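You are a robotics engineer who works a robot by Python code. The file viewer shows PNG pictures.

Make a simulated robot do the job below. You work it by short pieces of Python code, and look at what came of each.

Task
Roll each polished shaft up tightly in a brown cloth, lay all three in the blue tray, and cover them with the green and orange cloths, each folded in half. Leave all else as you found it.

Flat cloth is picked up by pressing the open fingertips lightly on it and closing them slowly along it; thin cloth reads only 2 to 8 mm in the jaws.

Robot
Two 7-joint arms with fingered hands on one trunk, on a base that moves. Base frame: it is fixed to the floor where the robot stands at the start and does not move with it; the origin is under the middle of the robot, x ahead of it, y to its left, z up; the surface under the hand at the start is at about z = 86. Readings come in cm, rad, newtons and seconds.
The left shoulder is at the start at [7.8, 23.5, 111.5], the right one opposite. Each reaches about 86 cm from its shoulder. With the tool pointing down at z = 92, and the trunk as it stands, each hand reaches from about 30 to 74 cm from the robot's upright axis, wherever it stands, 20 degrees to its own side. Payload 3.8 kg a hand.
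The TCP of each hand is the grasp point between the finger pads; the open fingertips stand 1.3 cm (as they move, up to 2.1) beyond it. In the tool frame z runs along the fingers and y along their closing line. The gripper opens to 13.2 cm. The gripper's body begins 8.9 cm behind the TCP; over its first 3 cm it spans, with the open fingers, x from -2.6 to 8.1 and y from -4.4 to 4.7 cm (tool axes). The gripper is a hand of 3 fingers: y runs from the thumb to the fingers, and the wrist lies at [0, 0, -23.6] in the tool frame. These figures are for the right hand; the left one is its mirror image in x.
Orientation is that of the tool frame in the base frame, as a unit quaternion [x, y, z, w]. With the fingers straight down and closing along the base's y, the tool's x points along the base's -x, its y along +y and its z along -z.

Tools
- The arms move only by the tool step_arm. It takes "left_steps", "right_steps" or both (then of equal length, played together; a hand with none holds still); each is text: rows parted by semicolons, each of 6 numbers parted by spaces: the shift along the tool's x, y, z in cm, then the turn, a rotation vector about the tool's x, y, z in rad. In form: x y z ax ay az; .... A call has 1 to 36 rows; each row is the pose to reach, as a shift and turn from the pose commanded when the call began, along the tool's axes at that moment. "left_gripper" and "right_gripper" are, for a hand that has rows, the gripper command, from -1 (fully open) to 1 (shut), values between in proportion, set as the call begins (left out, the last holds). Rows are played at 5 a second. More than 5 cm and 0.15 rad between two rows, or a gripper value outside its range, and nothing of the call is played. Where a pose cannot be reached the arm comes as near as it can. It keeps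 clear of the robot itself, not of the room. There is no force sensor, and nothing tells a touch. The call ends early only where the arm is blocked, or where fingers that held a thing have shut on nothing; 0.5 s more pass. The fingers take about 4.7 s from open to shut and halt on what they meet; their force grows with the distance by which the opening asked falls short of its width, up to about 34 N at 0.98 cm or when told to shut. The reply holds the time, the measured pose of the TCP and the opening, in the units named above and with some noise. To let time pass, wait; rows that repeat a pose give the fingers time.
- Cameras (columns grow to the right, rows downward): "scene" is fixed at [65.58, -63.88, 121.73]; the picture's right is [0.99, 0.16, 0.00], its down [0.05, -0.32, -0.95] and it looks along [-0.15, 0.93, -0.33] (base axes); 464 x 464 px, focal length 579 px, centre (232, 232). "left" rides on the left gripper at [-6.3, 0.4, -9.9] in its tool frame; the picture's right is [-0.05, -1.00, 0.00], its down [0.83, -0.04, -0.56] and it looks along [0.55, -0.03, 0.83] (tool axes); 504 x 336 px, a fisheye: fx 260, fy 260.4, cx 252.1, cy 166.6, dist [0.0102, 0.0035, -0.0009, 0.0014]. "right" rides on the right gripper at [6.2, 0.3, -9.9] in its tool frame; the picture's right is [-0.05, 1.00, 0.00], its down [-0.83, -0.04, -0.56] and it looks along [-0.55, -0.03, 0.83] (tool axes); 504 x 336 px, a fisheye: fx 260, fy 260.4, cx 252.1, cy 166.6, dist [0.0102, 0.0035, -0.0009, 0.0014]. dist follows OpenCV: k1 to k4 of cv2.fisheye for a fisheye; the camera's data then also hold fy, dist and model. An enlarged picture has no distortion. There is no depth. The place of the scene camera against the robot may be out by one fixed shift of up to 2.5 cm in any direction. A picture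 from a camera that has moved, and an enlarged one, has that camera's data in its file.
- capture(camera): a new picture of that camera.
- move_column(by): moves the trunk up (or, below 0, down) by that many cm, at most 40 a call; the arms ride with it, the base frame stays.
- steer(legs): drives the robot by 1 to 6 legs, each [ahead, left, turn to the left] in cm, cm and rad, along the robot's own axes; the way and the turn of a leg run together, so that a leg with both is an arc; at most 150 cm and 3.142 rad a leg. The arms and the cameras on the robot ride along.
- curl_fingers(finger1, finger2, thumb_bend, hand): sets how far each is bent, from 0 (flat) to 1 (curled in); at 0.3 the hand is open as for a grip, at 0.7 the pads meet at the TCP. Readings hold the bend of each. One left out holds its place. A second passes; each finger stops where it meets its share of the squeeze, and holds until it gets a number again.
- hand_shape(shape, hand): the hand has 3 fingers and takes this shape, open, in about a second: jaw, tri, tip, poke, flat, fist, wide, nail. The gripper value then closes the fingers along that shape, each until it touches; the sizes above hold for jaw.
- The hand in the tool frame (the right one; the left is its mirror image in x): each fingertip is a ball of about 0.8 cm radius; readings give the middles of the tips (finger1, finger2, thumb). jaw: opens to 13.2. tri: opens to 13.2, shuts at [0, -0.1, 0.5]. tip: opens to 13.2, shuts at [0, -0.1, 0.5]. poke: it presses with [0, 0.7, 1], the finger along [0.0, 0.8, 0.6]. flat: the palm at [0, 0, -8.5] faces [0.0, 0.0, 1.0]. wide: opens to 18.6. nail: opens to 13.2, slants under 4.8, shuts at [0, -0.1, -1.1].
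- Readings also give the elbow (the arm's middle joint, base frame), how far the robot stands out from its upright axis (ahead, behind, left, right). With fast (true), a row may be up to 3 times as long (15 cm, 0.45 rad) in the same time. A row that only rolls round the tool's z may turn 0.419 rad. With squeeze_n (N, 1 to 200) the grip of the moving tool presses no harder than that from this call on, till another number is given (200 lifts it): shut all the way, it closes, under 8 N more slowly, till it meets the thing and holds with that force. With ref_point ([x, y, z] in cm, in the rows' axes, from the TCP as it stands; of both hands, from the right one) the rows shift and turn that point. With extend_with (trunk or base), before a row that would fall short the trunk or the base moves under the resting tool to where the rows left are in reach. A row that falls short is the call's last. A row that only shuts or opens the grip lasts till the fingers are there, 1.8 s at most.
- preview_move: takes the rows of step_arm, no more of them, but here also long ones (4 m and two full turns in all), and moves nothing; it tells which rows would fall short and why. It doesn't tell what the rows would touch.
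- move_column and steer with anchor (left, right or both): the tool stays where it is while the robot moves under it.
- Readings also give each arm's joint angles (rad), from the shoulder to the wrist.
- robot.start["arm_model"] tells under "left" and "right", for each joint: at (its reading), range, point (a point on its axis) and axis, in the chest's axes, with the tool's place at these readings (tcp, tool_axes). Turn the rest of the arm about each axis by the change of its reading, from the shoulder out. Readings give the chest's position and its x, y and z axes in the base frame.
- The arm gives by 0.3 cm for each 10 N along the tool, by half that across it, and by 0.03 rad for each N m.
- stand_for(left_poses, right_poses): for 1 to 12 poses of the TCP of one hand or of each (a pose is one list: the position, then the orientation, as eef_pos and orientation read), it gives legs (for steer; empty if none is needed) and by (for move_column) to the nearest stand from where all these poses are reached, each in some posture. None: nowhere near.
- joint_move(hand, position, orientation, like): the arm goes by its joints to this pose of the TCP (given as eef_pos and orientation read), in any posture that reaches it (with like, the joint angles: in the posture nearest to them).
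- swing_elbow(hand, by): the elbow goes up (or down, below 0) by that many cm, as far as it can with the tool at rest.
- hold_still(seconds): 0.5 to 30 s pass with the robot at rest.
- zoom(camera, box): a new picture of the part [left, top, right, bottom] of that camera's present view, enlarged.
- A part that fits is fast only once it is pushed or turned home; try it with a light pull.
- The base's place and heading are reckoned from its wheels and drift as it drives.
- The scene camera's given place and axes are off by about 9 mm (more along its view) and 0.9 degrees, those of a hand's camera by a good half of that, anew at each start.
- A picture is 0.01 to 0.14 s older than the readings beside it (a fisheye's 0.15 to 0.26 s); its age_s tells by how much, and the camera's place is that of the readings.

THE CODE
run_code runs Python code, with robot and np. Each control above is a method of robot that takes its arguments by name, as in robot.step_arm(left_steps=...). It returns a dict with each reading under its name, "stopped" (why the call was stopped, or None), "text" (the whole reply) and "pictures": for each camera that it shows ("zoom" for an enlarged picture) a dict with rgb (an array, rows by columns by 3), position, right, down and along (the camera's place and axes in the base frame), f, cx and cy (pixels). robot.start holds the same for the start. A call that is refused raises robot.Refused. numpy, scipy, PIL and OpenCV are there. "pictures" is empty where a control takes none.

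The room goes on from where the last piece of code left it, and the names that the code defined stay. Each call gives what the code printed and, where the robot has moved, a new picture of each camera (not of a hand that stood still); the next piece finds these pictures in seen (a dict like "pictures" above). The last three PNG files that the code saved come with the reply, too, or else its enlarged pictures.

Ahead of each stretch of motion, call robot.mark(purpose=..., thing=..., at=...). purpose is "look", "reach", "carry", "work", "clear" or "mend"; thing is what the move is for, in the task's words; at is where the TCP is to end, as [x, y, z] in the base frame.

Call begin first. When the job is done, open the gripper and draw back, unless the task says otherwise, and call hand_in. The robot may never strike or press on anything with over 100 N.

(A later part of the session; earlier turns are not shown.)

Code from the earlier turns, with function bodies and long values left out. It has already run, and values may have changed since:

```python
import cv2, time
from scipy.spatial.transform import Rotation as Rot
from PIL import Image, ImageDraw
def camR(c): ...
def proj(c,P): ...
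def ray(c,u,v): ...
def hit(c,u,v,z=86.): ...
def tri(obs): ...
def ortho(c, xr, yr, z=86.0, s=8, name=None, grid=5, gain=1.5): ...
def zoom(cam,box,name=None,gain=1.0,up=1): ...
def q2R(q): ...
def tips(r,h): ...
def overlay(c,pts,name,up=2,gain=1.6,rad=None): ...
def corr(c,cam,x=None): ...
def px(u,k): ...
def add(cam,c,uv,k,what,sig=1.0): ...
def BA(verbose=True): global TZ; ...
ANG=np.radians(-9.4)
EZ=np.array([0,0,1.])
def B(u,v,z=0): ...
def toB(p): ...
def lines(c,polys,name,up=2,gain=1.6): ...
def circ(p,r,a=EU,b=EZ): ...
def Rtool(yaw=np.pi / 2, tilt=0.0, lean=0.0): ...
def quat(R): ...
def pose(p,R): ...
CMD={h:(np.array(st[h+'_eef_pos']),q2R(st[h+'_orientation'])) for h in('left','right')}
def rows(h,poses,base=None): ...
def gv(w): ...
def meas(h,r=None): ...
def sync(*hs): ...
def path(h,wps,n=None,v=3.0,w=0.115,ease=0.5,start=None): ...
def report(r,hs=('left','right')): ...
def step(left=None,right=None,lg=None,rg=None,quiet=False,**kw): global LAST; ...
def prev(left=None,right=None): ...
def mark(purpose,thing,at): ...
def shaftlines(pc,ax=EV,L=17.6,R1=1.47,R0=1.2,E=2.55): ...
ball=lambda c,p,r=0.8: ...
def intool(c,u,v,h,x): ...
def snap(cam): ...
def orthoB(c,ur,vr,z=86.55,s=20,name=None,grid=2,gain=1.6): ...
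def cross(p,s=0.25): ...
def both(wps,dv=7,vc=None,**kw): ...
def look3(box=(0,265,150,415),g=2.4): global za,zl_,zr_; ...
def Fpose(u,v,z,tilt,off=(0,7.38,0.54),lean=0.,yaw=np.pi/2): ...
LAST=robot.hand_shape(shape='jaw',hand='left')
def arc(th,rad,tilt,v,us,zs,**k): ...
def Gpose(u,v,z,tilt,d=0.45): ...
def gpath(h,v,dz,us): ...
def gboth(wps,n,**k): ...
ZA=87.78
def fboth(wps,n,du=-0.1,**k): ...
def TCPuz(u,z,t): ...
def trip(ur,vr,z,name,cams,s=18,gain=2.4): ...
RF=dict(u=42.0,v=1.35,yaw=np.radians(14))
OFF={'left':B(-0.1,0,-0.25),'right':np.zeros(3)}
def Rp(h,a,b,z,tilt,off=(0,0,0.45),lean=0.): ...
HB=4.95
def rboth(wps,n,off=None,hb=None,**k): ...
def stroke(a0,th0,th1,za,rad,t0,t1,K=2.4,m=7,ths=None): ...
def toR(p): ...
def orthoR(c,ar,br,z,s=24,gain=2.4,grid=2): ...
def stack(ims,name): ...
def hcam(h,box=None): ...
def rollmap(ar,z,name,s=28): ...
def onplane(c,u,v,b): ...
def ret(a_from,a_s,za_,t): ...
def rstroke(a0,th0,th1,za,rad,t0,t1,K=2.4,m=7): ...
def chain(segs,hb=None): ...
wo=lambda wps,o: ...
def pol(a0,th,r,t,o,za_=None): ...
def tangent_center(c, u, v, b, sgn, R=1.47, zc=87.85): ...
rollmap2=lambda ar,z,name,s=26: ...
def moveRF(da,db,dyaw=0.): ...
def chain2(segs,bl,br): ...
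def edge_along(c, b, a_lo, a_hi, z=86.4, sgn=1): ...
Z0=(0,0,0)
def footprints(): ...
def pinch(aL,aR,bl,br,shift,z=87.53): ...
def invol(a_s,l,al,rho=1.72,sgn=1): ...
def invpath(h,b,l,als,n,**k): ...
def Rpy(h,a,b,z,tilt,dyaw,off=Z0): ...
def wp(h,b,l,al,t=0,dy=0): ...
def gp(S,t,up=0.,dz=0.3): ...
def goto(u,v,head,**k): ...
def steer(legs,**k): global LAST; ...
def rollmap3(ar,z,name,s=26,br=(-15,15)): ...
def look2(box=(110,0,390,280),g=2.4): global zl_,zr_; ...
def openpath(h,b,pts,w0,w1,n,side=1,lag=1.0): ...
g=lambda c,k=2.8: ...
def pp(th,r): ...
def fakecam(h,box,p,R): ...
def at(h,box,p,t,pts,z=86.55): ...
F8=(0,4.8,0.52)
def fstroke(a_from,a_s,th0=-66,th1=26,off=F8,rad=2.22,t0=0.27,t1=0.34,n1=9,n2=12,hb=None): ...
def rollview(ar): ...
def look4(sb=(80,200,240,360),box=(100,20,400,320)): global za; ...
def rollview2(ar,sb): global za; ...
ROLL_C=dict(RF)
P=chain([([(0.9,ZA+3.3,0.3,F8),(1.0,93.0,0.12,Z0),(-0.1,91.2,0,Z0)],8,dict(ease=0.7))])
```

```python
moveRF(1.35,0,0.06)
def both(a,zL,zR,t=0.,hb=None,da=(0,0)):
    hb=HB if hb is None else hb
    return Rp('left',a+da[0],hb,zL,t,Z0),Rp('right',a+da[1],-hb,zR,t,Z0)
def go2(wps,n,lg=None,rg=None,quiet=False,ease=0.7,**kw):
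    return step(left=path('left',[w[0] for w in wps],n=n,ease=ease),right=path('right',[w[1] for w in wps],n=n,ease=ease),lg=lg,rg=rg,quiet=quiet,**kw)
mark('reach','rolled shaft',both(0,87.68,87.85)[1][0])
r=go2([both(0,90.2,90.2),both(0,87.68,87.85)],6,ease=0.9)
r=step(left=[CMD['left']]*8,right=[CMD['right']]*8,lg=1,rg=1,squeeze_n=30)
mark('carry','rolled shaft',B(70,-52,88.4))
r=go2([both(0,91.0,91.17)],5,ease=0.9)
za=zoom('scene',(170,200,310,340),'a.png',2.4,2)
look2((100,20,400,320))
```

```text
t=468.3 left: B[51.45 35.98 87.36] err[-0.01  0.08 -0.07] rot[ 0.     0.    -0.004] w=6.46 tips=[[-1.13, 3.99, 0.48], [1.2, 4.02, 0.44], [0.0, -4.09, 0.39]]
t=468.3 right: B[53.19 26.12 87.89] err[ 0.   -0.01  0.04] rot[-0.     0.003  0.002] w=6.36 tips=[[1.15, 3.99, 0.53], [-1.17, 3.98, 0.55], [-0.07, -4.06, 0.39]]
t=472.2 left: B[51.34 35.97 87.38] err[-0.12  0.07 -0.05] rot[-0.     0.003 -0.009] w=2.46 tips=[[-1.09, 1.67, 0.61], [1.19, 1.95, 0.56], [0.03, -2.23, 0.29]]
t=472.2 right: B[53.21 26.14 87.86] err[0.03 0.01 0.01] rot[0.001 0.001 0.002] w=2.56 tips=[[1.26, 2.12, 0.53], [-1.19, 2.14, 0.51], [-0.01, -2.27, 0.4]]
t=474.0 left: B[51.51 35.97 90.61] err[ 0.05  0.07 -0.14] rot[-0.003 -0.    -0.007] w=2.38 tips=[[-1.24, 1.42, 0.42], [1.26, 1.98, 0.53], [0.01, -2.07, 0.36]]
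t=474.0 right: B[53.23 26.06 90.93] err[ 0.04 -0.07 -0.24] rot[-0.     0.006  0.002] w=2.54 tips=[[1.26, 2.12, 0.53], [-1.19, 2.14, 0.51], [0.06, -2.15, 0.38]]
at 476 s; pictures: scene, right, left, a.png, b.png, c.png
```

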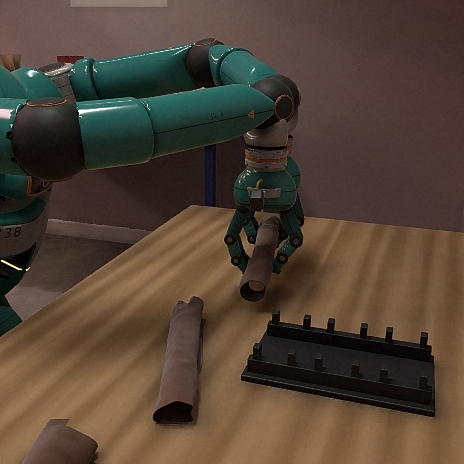

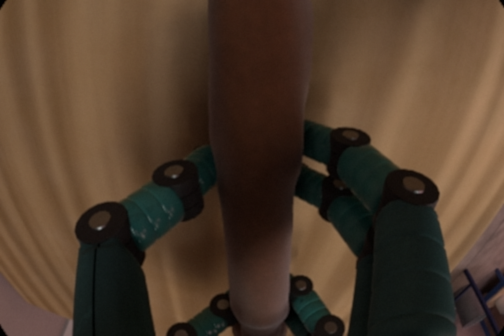

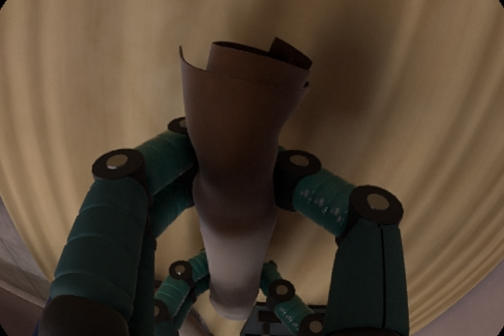

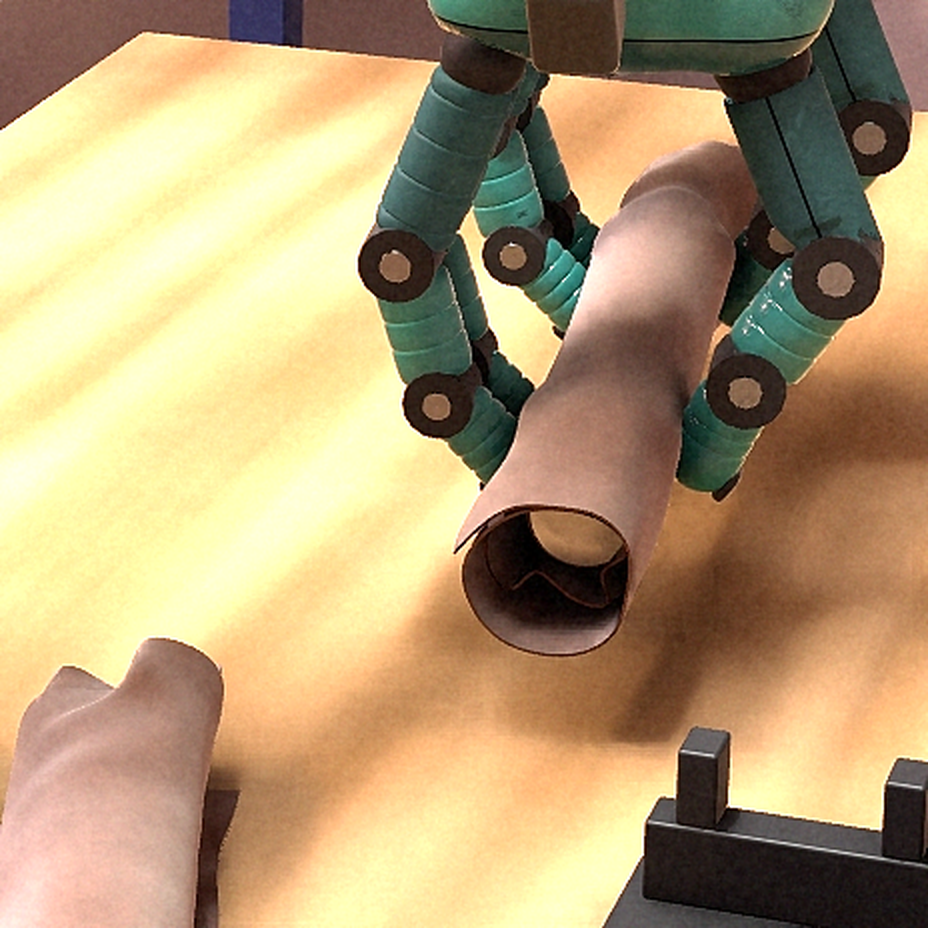

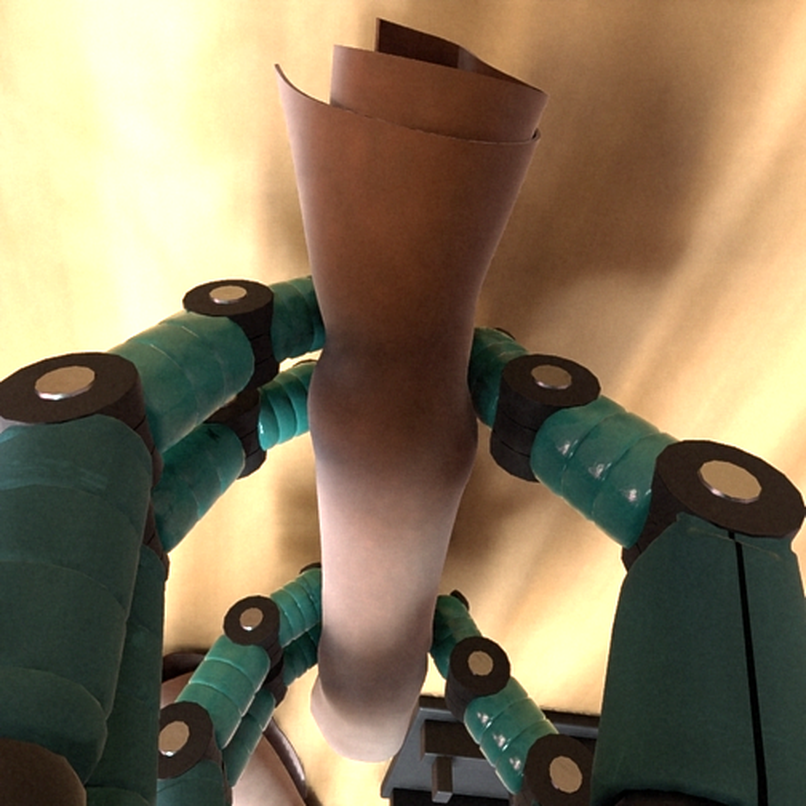

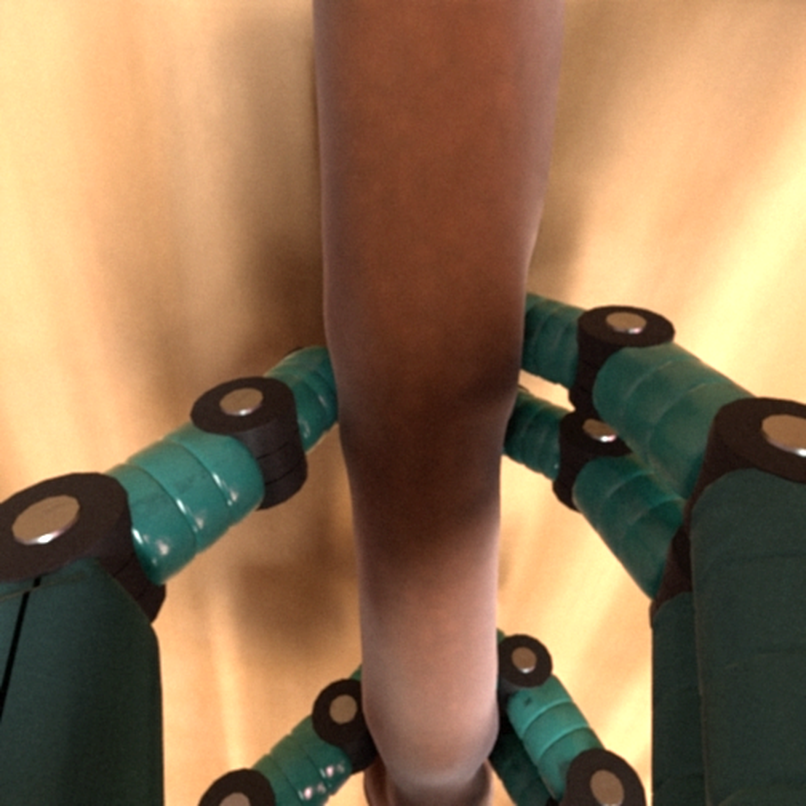

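```python
cs=corr(zoom('scene',(0,140,200,340),'a.png',2.4,1.8),'scene')
# draw the bench edge and vertical lines at u=10,15,20 in the robot's middle plane
vr=toB(np.array(LAST['robot x, y, heading'][:2]+[0]))
print(vr)
polys=[np.array([B(vr[0]+d,vr[1],z) for z in np.linspace(60,115,12)]) for d in(0,10,15,20)]+[np.array([B(u,vr[1],z) for u in np.linspace(-10,26,10)]) for z in (80,86.4)]
lines(cs,polys,'a.png',up=2,gain=2.4)
Rt=Rot.from_rotvec(0.039*EZ).as_matrix()@Rtool(yaw=np.pi/2-ANG)
def tp(x,y,z): 
    c=np.array([47.9,-57.4,0]); return c+Rot.from_rotvec(0.039*EZ).as_matrix()@np.array([x,y,z])
s=robot.stand_for(left_poses=[pose(tp(17.5,4.95,88.3),Rt),pose(tp(17.5,4.95,98),Rt)],right_poses=[pose(tp(17.5,-4.95,88.3),Rt),pose(tp(17.5,-4.95,98),Rt)])
print(s['text'])
```

```text
[-6.40656323 28.78009638  0.        ]
legs: None
by: None
at 478 s; pictures: scene, a.png
```

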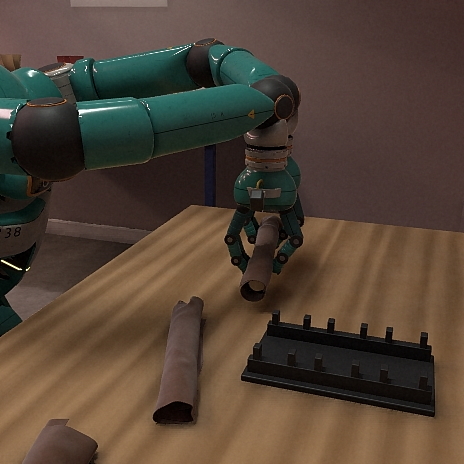

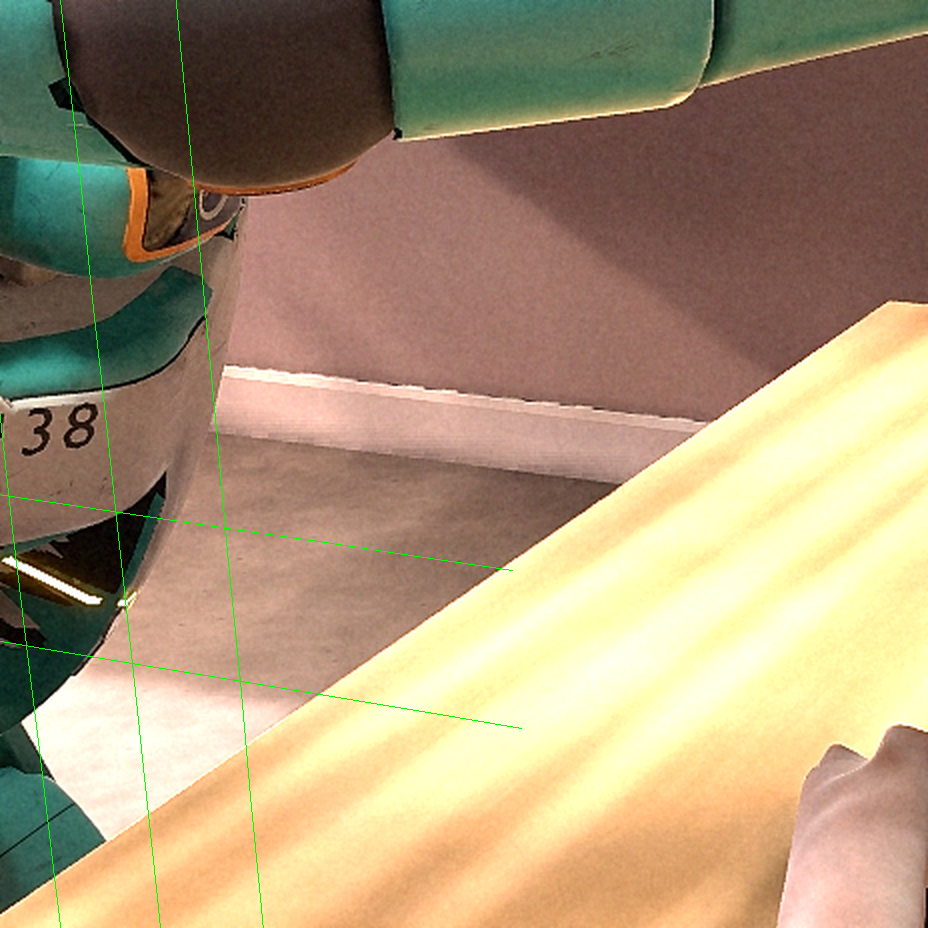

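```python
def rigid(dp=(0,0,0),dyaw=0.,dtilt=0.,start=None):
    """both hands moved as one body, about the middle of their TCPs"""
    S_=CMD if start is None else start
    c=(S_['left'][0]+S_['right'][0])/2; ax=S_['left'][0]-S_['right'][0]; ax[2]=0; ax/=np.linalg.norm(ax)
    M=Rot.from_rotvec(dyaw*EZ).as_matrix()@Rot.from_rotvec(-dtilt*ax).as_matrix()
    return tuple((c+np.array(dp,float)+M@(S_[h][0]-c),M@S_[h][1]) for h in('left','right'))
mark('carry','rolled shaft',tp(17.5,-4.95,88.4))
w1=rigid((0,0,3.0)); w2=rigid(B(-1.5,-1.5,7.6),-0.156)
r=go2([w1,w2],8,ease=0.9)
x,y,h=LAST['robot x, y, heading']
tgt=toB(tp(-56.0,0,0)); print(tgt)
leg=goto(tgt[0],tgt[1],0.039); print(leg)
r=steer([leg])
print(r['text'])
cr=corr(zoom('right',(0,0,504,336),'c.png',2.0,1.6),'right')
cl=corr(zoom('left',(0,0,504,336),'b.png',2.0,1.6),'left')
```

```text
t=480.4 left: B[50.79 34.53 98.29] err[ 0.06  0.06 -0.06] rot[ 0.003 -0.    -0.002] w=1.08 tips=[[-1.23, 0.35, 0.18], [1.12, 0.97, 0.35], [-0.06, -1.01, -0.14]]
t=480.4 right: B[51.   24.57 98.79] err[0.08 0.01 0.02] rot[ 0.003 -0.     0.002] w=2.46 tips=[[1.19, 2.24, 0.55], [-1.19, 2.14, 0.51], [0.01, -1.96, 0.37]]
[  1.78230002 -60.09935496   0.        ]
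[-1.2681149227458035, -89.3870196556862, 0.194]
None [-7.82, -55.69, 0.041] [  1.38 -56.22   0.  ]
left [ 56.68 -40.09  98.29]
right [ 58.73 -49.88  98.69]
t: 502.0
left_eef_pos: [49.37, -48.81, 98.29]
left_orientation: [0.719, -0.695, -0.002, -0.001]
left_grip_width: 0.4
left_shape: jaw
left_bend: [0.72, 0.72, 0.68]
left_fingertips: [[-1.21, 0.22, 0.43], [1.26, 0.51, 0.42], [0.04, -0.83, 0.07]]
left_joint angles: [2.213, 0.724, -1.534, 1.246, -1.236, 1.552, 0.97]
left_elbow: [29.29, -26.4, 121.6]
right_eef_pos: [49.8, -58.8, 98.69]
right_orientation: [0.72, -0.694, -0.001, 0.0]
right_grip_width: 2.36
right_shape: jaw
right_bend: [0.61, 0.63, 0.63]
right_fingertips: [[1.19, 2.24, 0.55], [-1.18, 2.0, 0.49], [-0.06, -1.91, 0.3]]
right_joint angles: [1.983, 0.667, -1.087, 1.239, 1.587, -1.81, -2.122]
right_elbow: [32.91, -82.39, 115.32]
trunk travel left (down, up): [-40.6, 7.6]
robot x, y, heading: [-7.82, -55.69, 0.041]
stands out: [64.0, 28.0, 35.0, 36.0]
chest position: [-4.56, -55.96, 110.68]
chest axes: [[0.919, 0.0382, -0.3925], [-0.0409, 0.9992, 0.0013], [0.3922, 0.0148, 0.9198]]
at 502 s; pictures: scene, right, left, c.png, b.png
```

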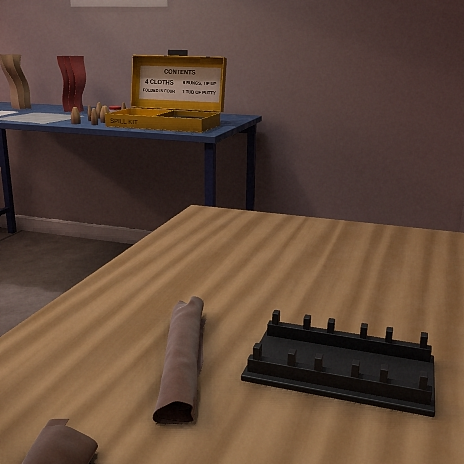

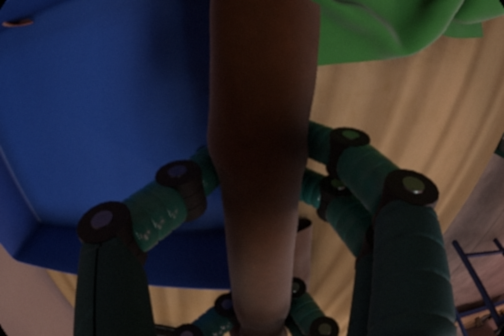

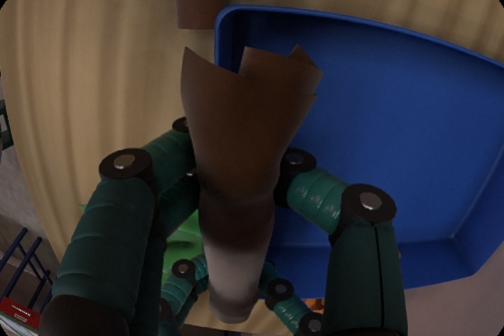

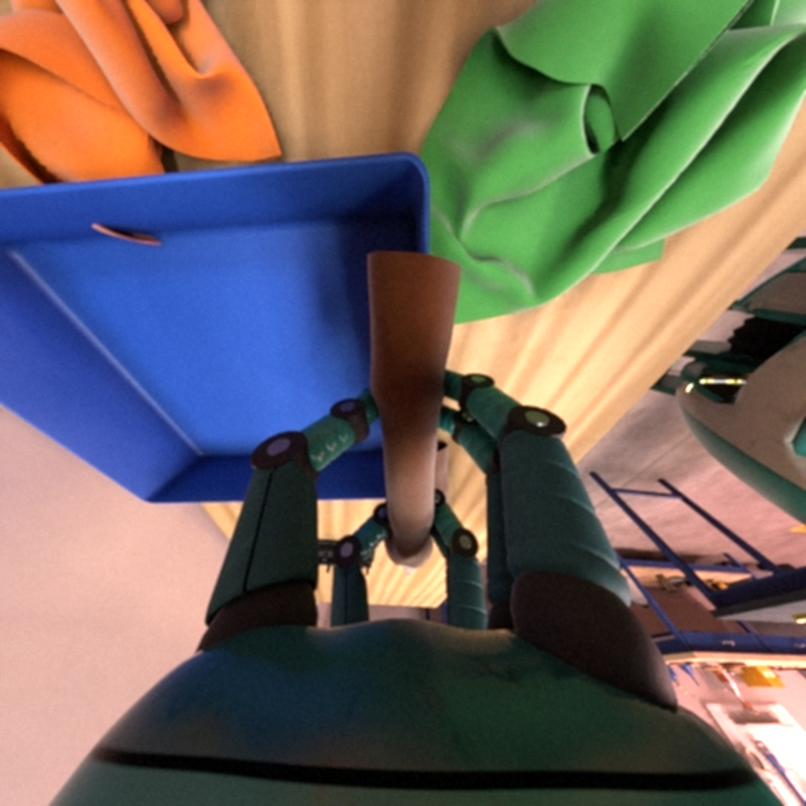

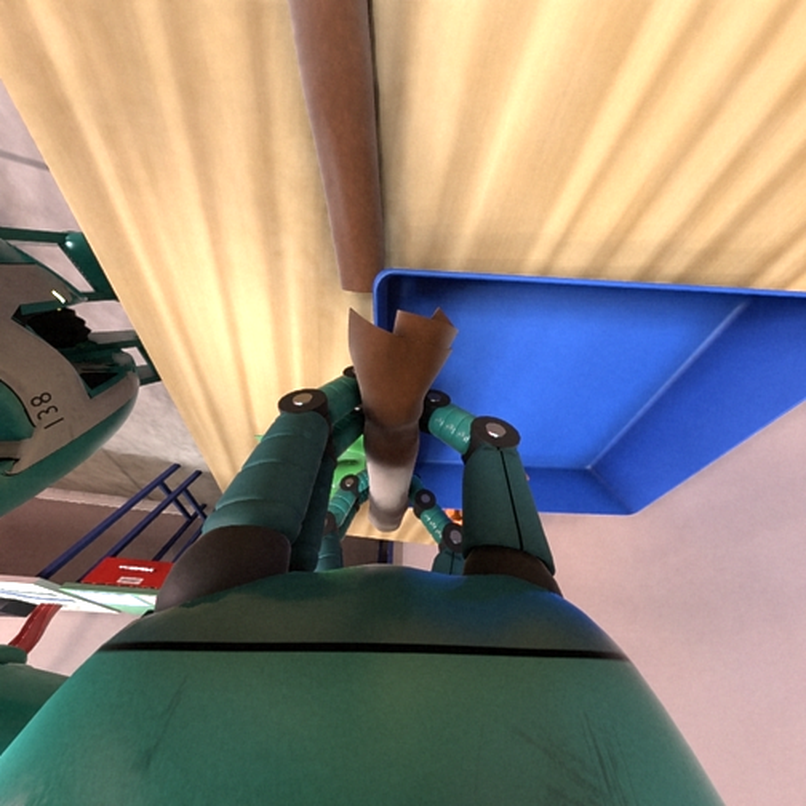

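```python
cl=robot.capture(camera='left')['pictures']['left']; cr=robot.capture(camera='right')['pictures']['right']
def sv(c,name,g=1.6,up=2):
    im=Image.fromarray(np.clip(c['rgb'].astype(float)*g,0,255).astype(np.uint8)); im=im.resize((int(im.width*up),int(im.height*up)),Image.LANCZOS); im.save(name); return im
sv(cl,'a.png',1.8); sv(cr,'b.png',1.8)
print(cl['position'],cl['right'],cl['down'],cl['along'])
print(cr['position'],cr['right'],cr['down'],cr['along'])
```

```text
[ 48.73 -42.31 108.21] [ 0.9962  0.0864 -0.0017] [ 0.0728 -0.8289  0.5547] [ 0.0465 -0.5528 -0.8321]
[ 49.63 -64.84 108.65] [-0.9999  0.0149  0.0018] [0.0134 0.832  0.5546] [ 0.0068  0.5545 -0.8321]
at 502 s; pictures: a.png, b.png
```

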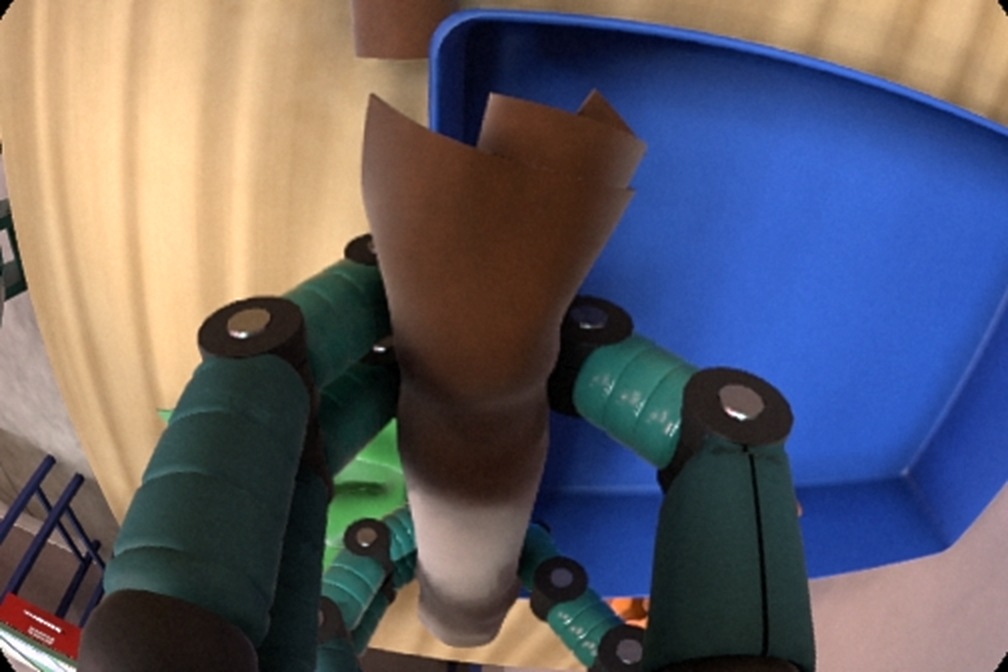

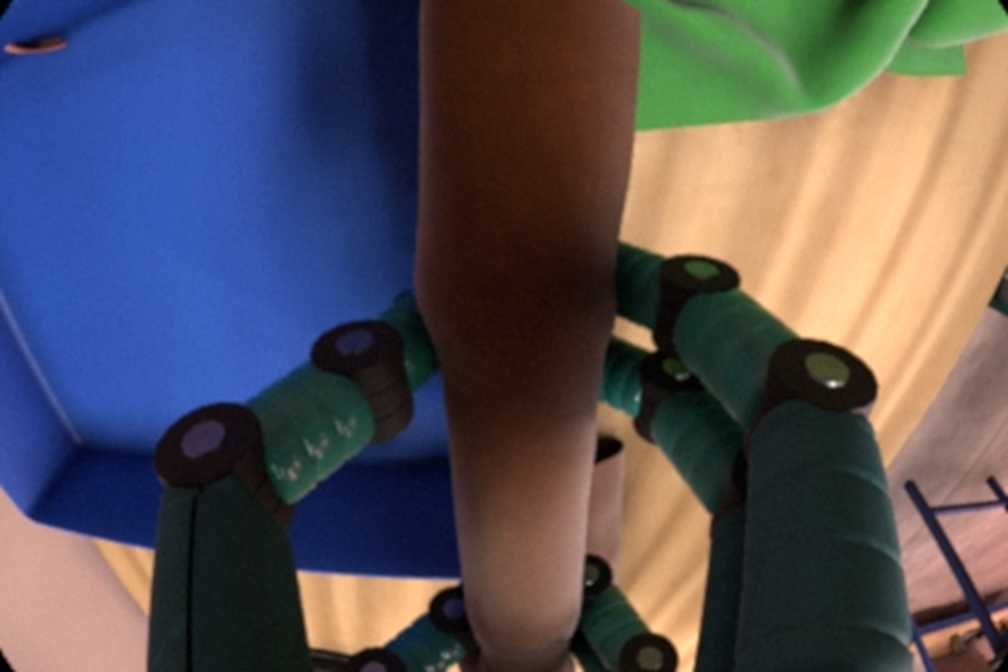

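```python
def orthoW(c,xr,yr,z,s=16,gain=1.8,grid=2,name=None):
    xs=np.arange(xr[1],xr[0],-1/s); ys=np.arange(yr[1],yr[0],-1/s)
    X,Y=np.meshgrid(xs,ys,indexing='ij')
    uv=proj(c,np.stack([X.ravel(),Y.ravel(),np.full(X.size,z)],1)); uv=np.nan_to_num(uv,nan=-10)
    im=cv2.remap(c['rgb'],uv[:,0].reshape(X.shape).astype(np.float32),uv[:,1].reshape(X.shape).astype(np.float32),cv2.INTER_CUBIC)
    I=Image.fromarray(np.clip(im.astype(float)*gain,0,255).astype(np.uint8)); D=ImageDraw.Draw(I,'RGBA')
    if grid:
        for x in range(int(np.ceil(xr[0]/grid))*grid,int(xr[1])+1,grid):
            r=(xr[1]-x)*s; D.line([(0,r),(I.width,r)],fill=(255,255,255,50)); D.text((2,r-10),str(x),fill=(255,255,0,255))
        for y in range(int(np.ceil(yr[0]/grid))*grid,int(yr[1])+1,grid):
            r=(yr[1]-y)*s; D.line([(r,0),(r,I.height)],fill=(255,255,255,50)); D.text((r+2,2),str(y),fill=(0,255,255,255))
    if name: I.save(name)
    return I
def fcam(h):
    c=corr(robot.capture(camera=h)['pictures'][h],h); c['position']=c['position']-OFF[h]; return c
FL,FR=fcam('left'),fcam('right')
stack([orthoW(c,(42,58),(-72,-38),100.0,s=26,gain=2.2) for c in(FL,FR)],'a.png')
stack([orthoW(c,(42,90),(-80,-36),94.2,s=12) for c in(FL,FR)],'b.png')
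cs=corr(zoom('scene',(60,180,300,420),'c.png',1.8,1.5),'scene')
orthoB(cs,(40,64),(-14,22),z=88.0,s=20,name='c.png')
```

```text
at 502 s; pictures: a.png, b.png, c.png
```

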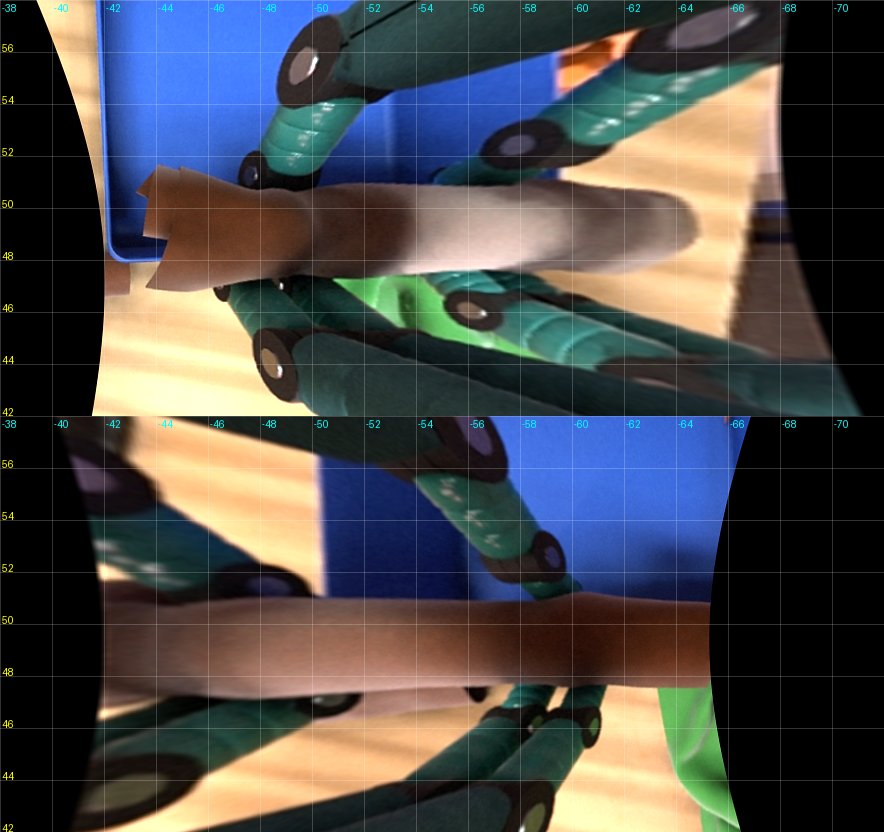

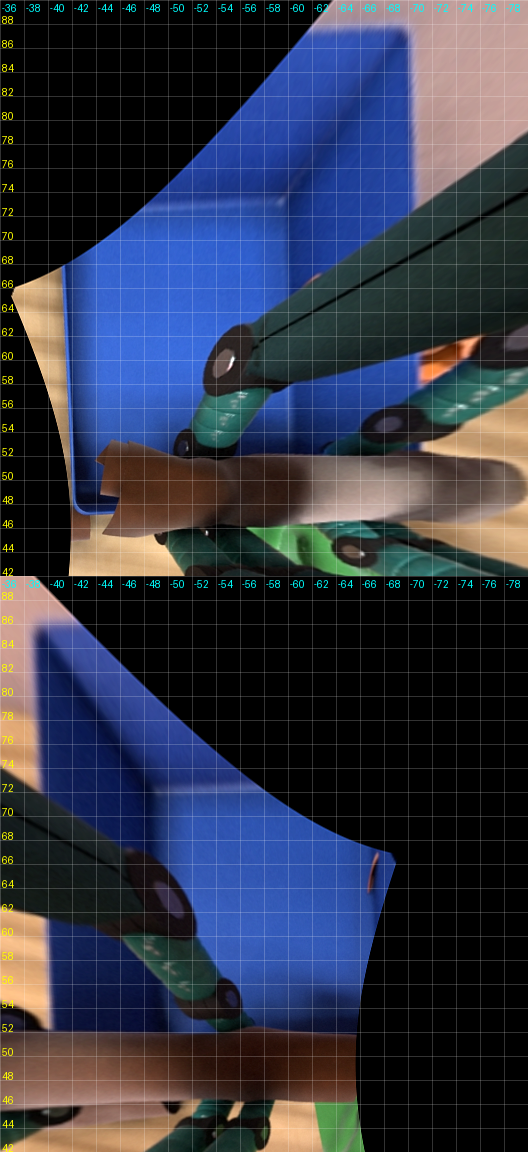

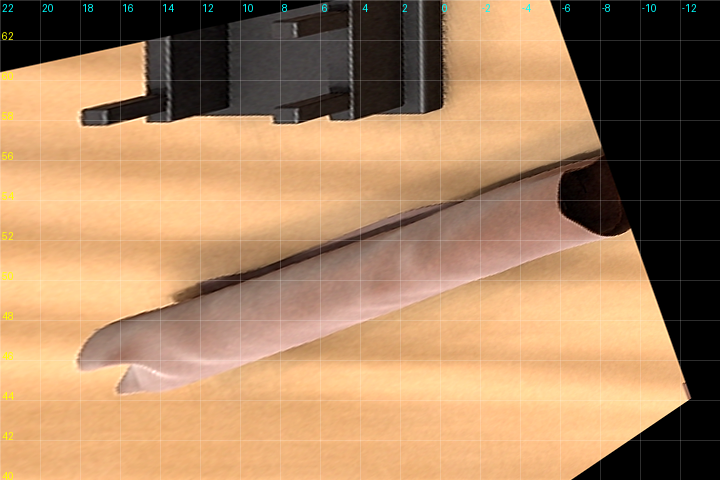

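```python
from scipy.optimize import least_squares
from scipy import ndimage as ndi
def blue_edge(c):
    im=cv2.GaussianBlur(c['rgb'].astype(np.float32),(0,0),0.8)
    r,g,b=im[...,0],im[...,1],im[...,2]
    blue=(b>1.25*r+3)&(b>1.2*g)&(b>18)
    light=(r>60)&(r>b*1.02)&(g>0.6*r)
    blue=ndi.binary_opening(blue,iterations=1)
    lab,n=ndi.label(blue); sz=ndi.sum(blue,lab,range(1,n+1)); blue=np.isin(lab,1+np.where(sz>800)[0])
    e=blue&~ndi.binary_erosion(blue,border_value=1)&ndi.binary_dilation(light,iterations=3)
    v,u=np.nonzero(e); return np.stack([u,v],1)
EL,ER=blue_edge(FL),blue_edge(FR)
def rim(p,n=60):
    cx,cy,yaw,hx,hy,z=p; Rz=Rot.from_rotvec(yaw*EZ).as_matrix()
    C=np.array([[-hx,hy,0],[hx,hy,0],[hx,-hy,0],[-hx,-hy,0],[-hx,hy,0]])
    return np.array([cx,cy,z])+np.concatenate([np.linspace(C[i],C[i+1],n) for i in range(4)])@Rz.T
def rimres(p,obs):
    cx,cy,yaw,hx,hy,z=p; Rz=Rot.from_rotvec(yaw*EZ).as_matrix(); out=[]
    for pos,D in obs:
        t=(z-pos[2])/D[:,2]; P_=(pos+D*t[:,None]-np.array([cx,cy,z]))@Rz
        q=np.abs(P_[:,:2])-np.array([hx,hy])+1.2
        sd=np.linalg.norm(np.maximum(q,0),axis=1)+np.minimum(q.max(1),0)-1.2
        out.append(sd/t*20)
    return np.concatenate(out)
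OB=[(np.array(c['position']),np.array([ray(c,u,v) for u,v in E_])) for c,E_ in((FL,EL),(FR,ER))]
s_=least_squares(rimres,[65.5,-54.8,0.04,18,13.5,95],args=(OB,),loss='cauchy',f_scale=0.1); print(s_.x.round(3))
TRAYP=s_.x
lines(FL,[rim(TRAYP)],'a.png',2,1.8); lines(FR,[rim(TRAYP)],'b.png',2,1.8)
print(len(EL),len(ER),np.median(np.abs(rimres(TRAYP,OB))))
# floor corners
zl=corr(zoom('left',(400,180,504,284),'c.png',2.0,1),'left'); zl['position']=zl['position']-OFF['left']
for z in (86.6,86.9,87.2,87.5): print(z,hit(FL,452.5,236.5,z).round(2),hit(FR,39,221,z).round(2))
```

```text
[ 66.5   -55.23    0.046  18.68   14.018  94.962]
469 181 0.030494672199275347
86.6 [ 86.31 -68.68  86.6 ] [ 84.54 -40.05  86.6 ]
86.9 [ 85.8  -68.32  86.9 ] [ 84.06 -40.39  86.9 ]
87.2 [ 85.3  -67.96  87.2 ] [ 83.57 -40.74  87.2 ]
87.5 [ 84.79 -67.6   87.5 ] [ 83.08 -41.08  87.5 ]
at 502 s; pictures: a.png, b.png, c.png
```

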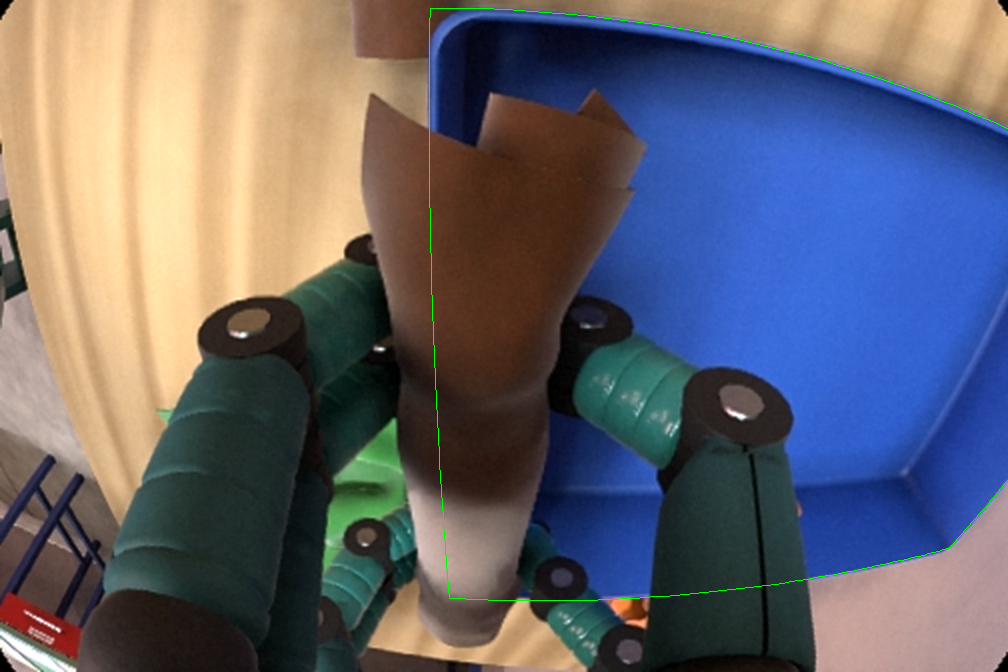

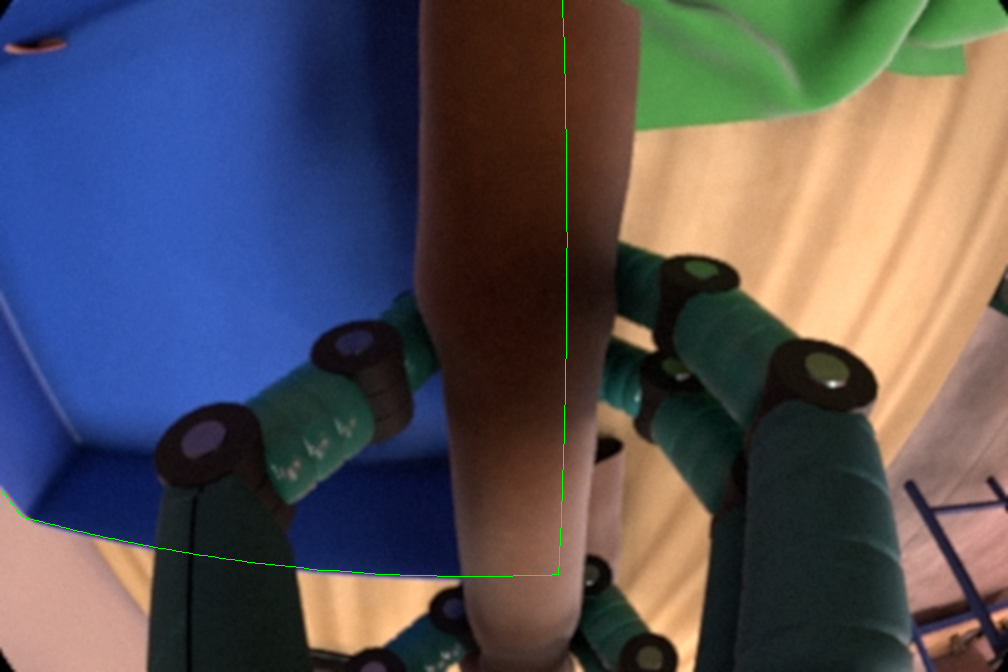

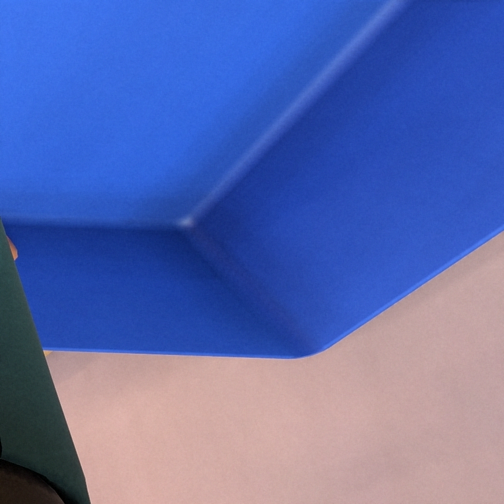

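```python
def tpt(x,y,z):
    # tray frame: x from the inner near wall, y from the centre line
    cx,cy,yaw,hx,hy,_=TRAYP
    return np.array([cx,cy,0])+Rot.from_rotvec(yaw*EZ).as_matrix()@np.array([x-(hx-0.5),y,z])
def toT(p):
    cx,cy,yaw,hx,hy,_=TRAYP
    q=(np.array(p)-np.array([cx,cy,0]))@Rot.from_rotvec(yaw*EZ).as_matrix(); return q+np.array([hx-0.5,0,0])
print(toT(CMD['left'][0]),toT(CMD['right'][0]))
for dx,t in((14.5,0.2),(15.5,0.22),(15.5,0.28)):
    W1=rigid((7,0.05,-0.2),0,t*0.5); W2=rigid((dx-1.2,0.05,-3),0,t*0.9); W3=rigid((dx,0.05,-9.3),0.003,t)
    PL=path('left',[W1[0],W2[0],W3[0]],n=14); PR=path('right',[W1[1],W2[1],W3[1]],n=14)
    print(dx,t,toT(W3[0][0]).round(2),toT(W3[1][0]).round(2)); prev(PL,PR)
```

```text
[ 1.36305317  7.20113573 98.29      ] [ 1.33334946 -2.79807012 98.69      ]
14.5 0.2 [15.87  6.58 88.99] [15.8  -3.41 89.39]
every row is in reach
15.5 0.22 [16.88  6.54 88.99] [16.79 -3.46 89.39]
left hand would fall short: row 9, 10, 11, 12, 13, 14 (row 9: the arm is stretched; short by 0.5 cm and 0.0 rad; the last pose is in reach with the trunk moved by -5.0 cm; with extend_with the robot looks for a place from which the rows are in reach)
right hand would fall short: row 12 (row 12: the arm is stretched; short by 0.8 cm and 0.0 rad; another posture of the arm reaches the last pose; with extend_with the robot looks for a place from which the rows are in reach)
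15.5 0.28 [16.89  6.54 89.  ] [16.78 -3.46 89.38]
every row is in reach
at 502 s; pictures: scene
```

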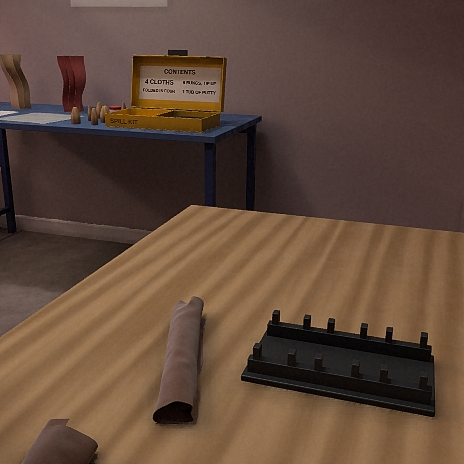

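```python
dx,t=15.3,0.27
W1=rigid((7,0.05,-0.2),0,t*0.5); W2=rigid((dx-1.0,0.05,-3),0,t*0.9); W3=rigid((dx,0.05,-8.7),0.003,t)
W3=((W3[0][0]-0.5*EZ,W3[0][1]),W3[1])
mark('carry','rolled shaft into the blue tray',W3[1][0])
r=go2([W1,W2,W3],n=14)
for h in('left','right'): print(h,(meas(h)[0]-CMD[h][0]).round(2),toT(meas(h)[0]).round(2),tips(r,h).round(2))
FL,FR=fcam('left'),fcam('right'); sv(FL,'a.png',1.8); sv(FR,'b.png',1.8)
```

```text
t=505.6 left: B[ 71.67 -37.38  89.19] err[-0.14  0.16  0.09] rot[-0.008  0.003  0.004] w=0.39 tips=[[-1.21, 0.22, 0.43], [1.26, 0.51, 0.42], [0.04, -0.83, 0.07]]
t=505.6 right: B[ 73.73 -47.22  89.89] err[-0.05  0.11 -0.09] rot[-0.006  0.002  0.001] w=2.34 tips=[[1.19, 2.24, 0.55], [-1.18, 2.0, 0.49], [-0.06, -1.91, 0.3]]
left [-0.11  0.18  0.09] [16.59  6.73 89.19] [[ 64.45 -47.38  88.72]
 [ 64.27 -49.86  88.65]
 [ 65.42 -48.58  89.34]]
right [-0.03  0.12 -0.09] [16.56 -3.33 89.89] [[ 63.06 -59.9   88.77]
 [ 63.18 -57.53  88.89]
 [ 66.95 -58.49  90.1 ]]
at 507 s; pictures: scene, right, left, a.png, b.png
```

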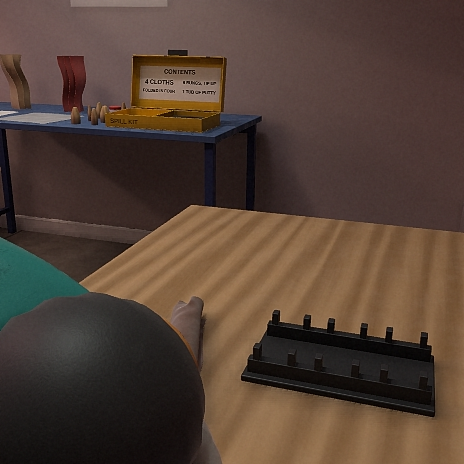

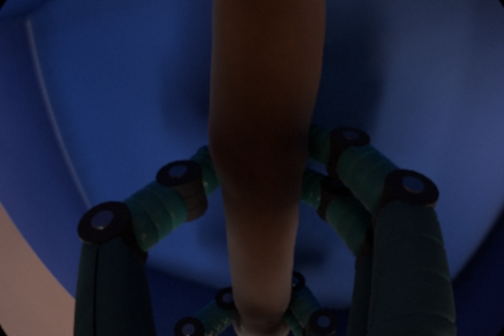

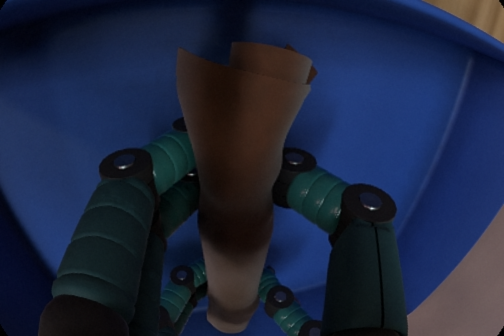

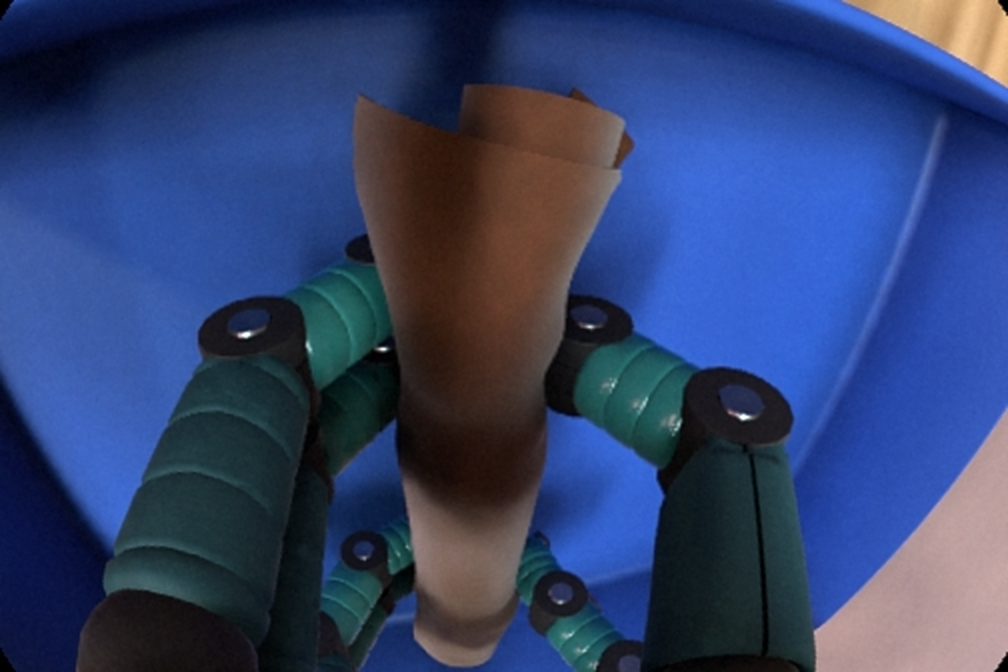

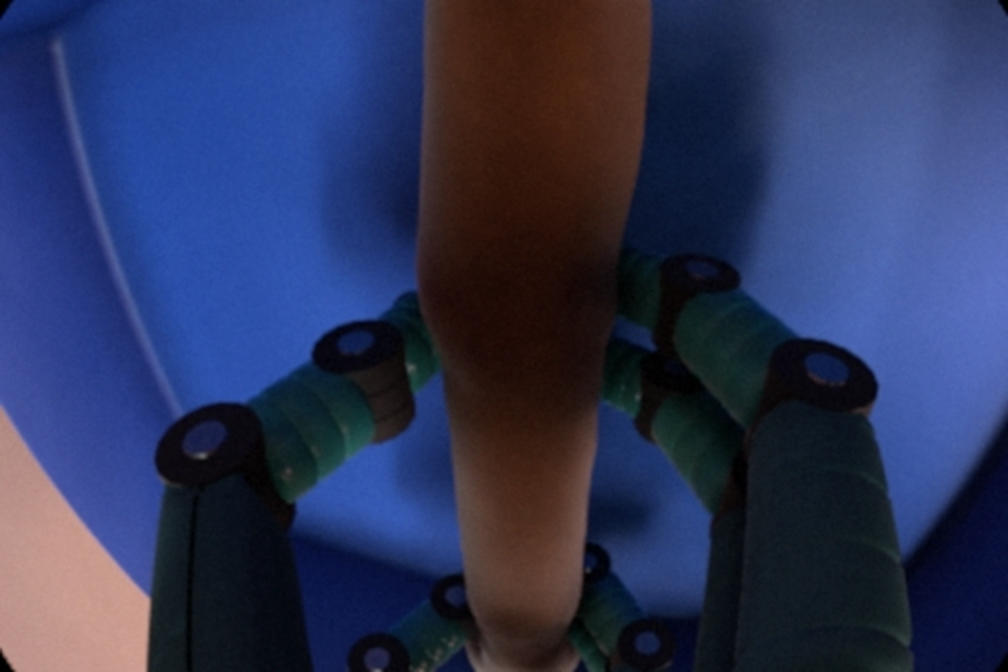

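```python
for z in (86.6,86.9,87.2,87.5): print(z,'far-left',hit(FL,471,57.5,z).round(2),'far-right',hit(FR,27.5,17.5,z).round(2))
# left floor edge in the right cam and right floor edge in left cam
for z in (86.6,86.9,87.2,87.5): print(z,toT(hit(FR,310,305,z)).round(2),toT(hit(FR,185,280,z)).round(2),toT(hit(FL,300,291,z)).round(2),toT(hit(FL,195,311,z)).round(2), toT(hit(FL,300,21,z)).round(2))
```

```text
86.6 far-left [ 84.43 -41.51  86.6 ] far-right [ 84.93 -67.62  86.6 ]
86.9 far-left [ 83.89 -41.53  86.9 ] far-right [ 84.38 -67.55  86.9 ]
87.2 far-left [ 83.35 -41.55  87.2 ] far-right [ 83.83 -67.49  87.2 ]
87.5 far-left [ 82.8  -41.57  87.5 ] far-right [ 83.27 -67.43  87.5 ]
86.6 [12.44 14.23 86.6 ] [26.08 15.02 86.6 ] [ 24.92 -15.05  86.6 ] [ 12.43 -14.59  86.6 ] [19.89 12.63 86.6 ]
86.9 [12.47 13.64 86.9 ] [25.77 14.42 86.9 ] [ 24.66 -14.38  86.9 ] [ 12.46 -13.93  86.9 ] [19.75 12.64 86.9 ]
87.2 [12.5  13.06 87.2 ] [25.47 13.82 87.2 ] [ 24.4  -13.71  87.2 ] [ 12.5  -13.27  87.2 ] [19.61 12.65 87.2 ]
87.5 [12.53 12.48 87.5 ] [25.16 13.22 87.5 ] [ 24.14 -13.04  87.5 ] [ 12.54 -12.61  87.5 ] [19.47 12.66 87.5 ]
at 507 s; pictures: none, as the robot has not moved
```

```python
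def dz2(dl,dr,S_=None,dx=(0,0)):
    S_=CMD if S_ is None else S_
    ex=Rot.from_rotvec(TRAYP[2]*EZ).as_matrix()[:,0]
    return ((S_['left'][0]+dl*EZ+dx[0]*ex,S_['left'][1]),(S_['right'][0]+dr*EZ+dx[1]*ex,S_['right'][1]))
S0=dict(CMD)
go2([dz2(-0.6,-0.55,S0)],n=2,quiet=True)
for h in('left','right'): print(h,(meas(h)[0]-CMD[h][0]).round(2))
mark('clear','rolled shaft in the blue tray',CMD['right'][0])
r=go2([dz2(-0.15,-0.55,S0)],n=5,lg=gv(2.7))
FL,FR=fcam('left'),fcam('right'); sv(FL,'a.png',1.8); sv(FR,'b.png',2.2)
```

```text
left [-0.1   0.19  0.1 ]
right [-0.08  0.13 -0.05]
t=514.4 left: B[ 71.66 -37.42  88.97] err[-0.14  0.12  0.02] rot[-0.008  0.003  0.006] w=2.46 tips=[[-1.19, 2.04, 0.55], [1.22, 2.3, 0.45], [-0.03, -2.03, 0.4]]
t=514.4 right: B[ 73.7  -47.22  89.34] err[-0.08  0.12 -0.09] rot[-0.005  0.002 -0.002] w=2.32 tips=[[1.14, 2.11, 0.52], [-1.2, 2.28, 0.51], [0.01, -1.82, 0.3]]
at 516 s; pictures: scene, right, left, a.png, b.png
```

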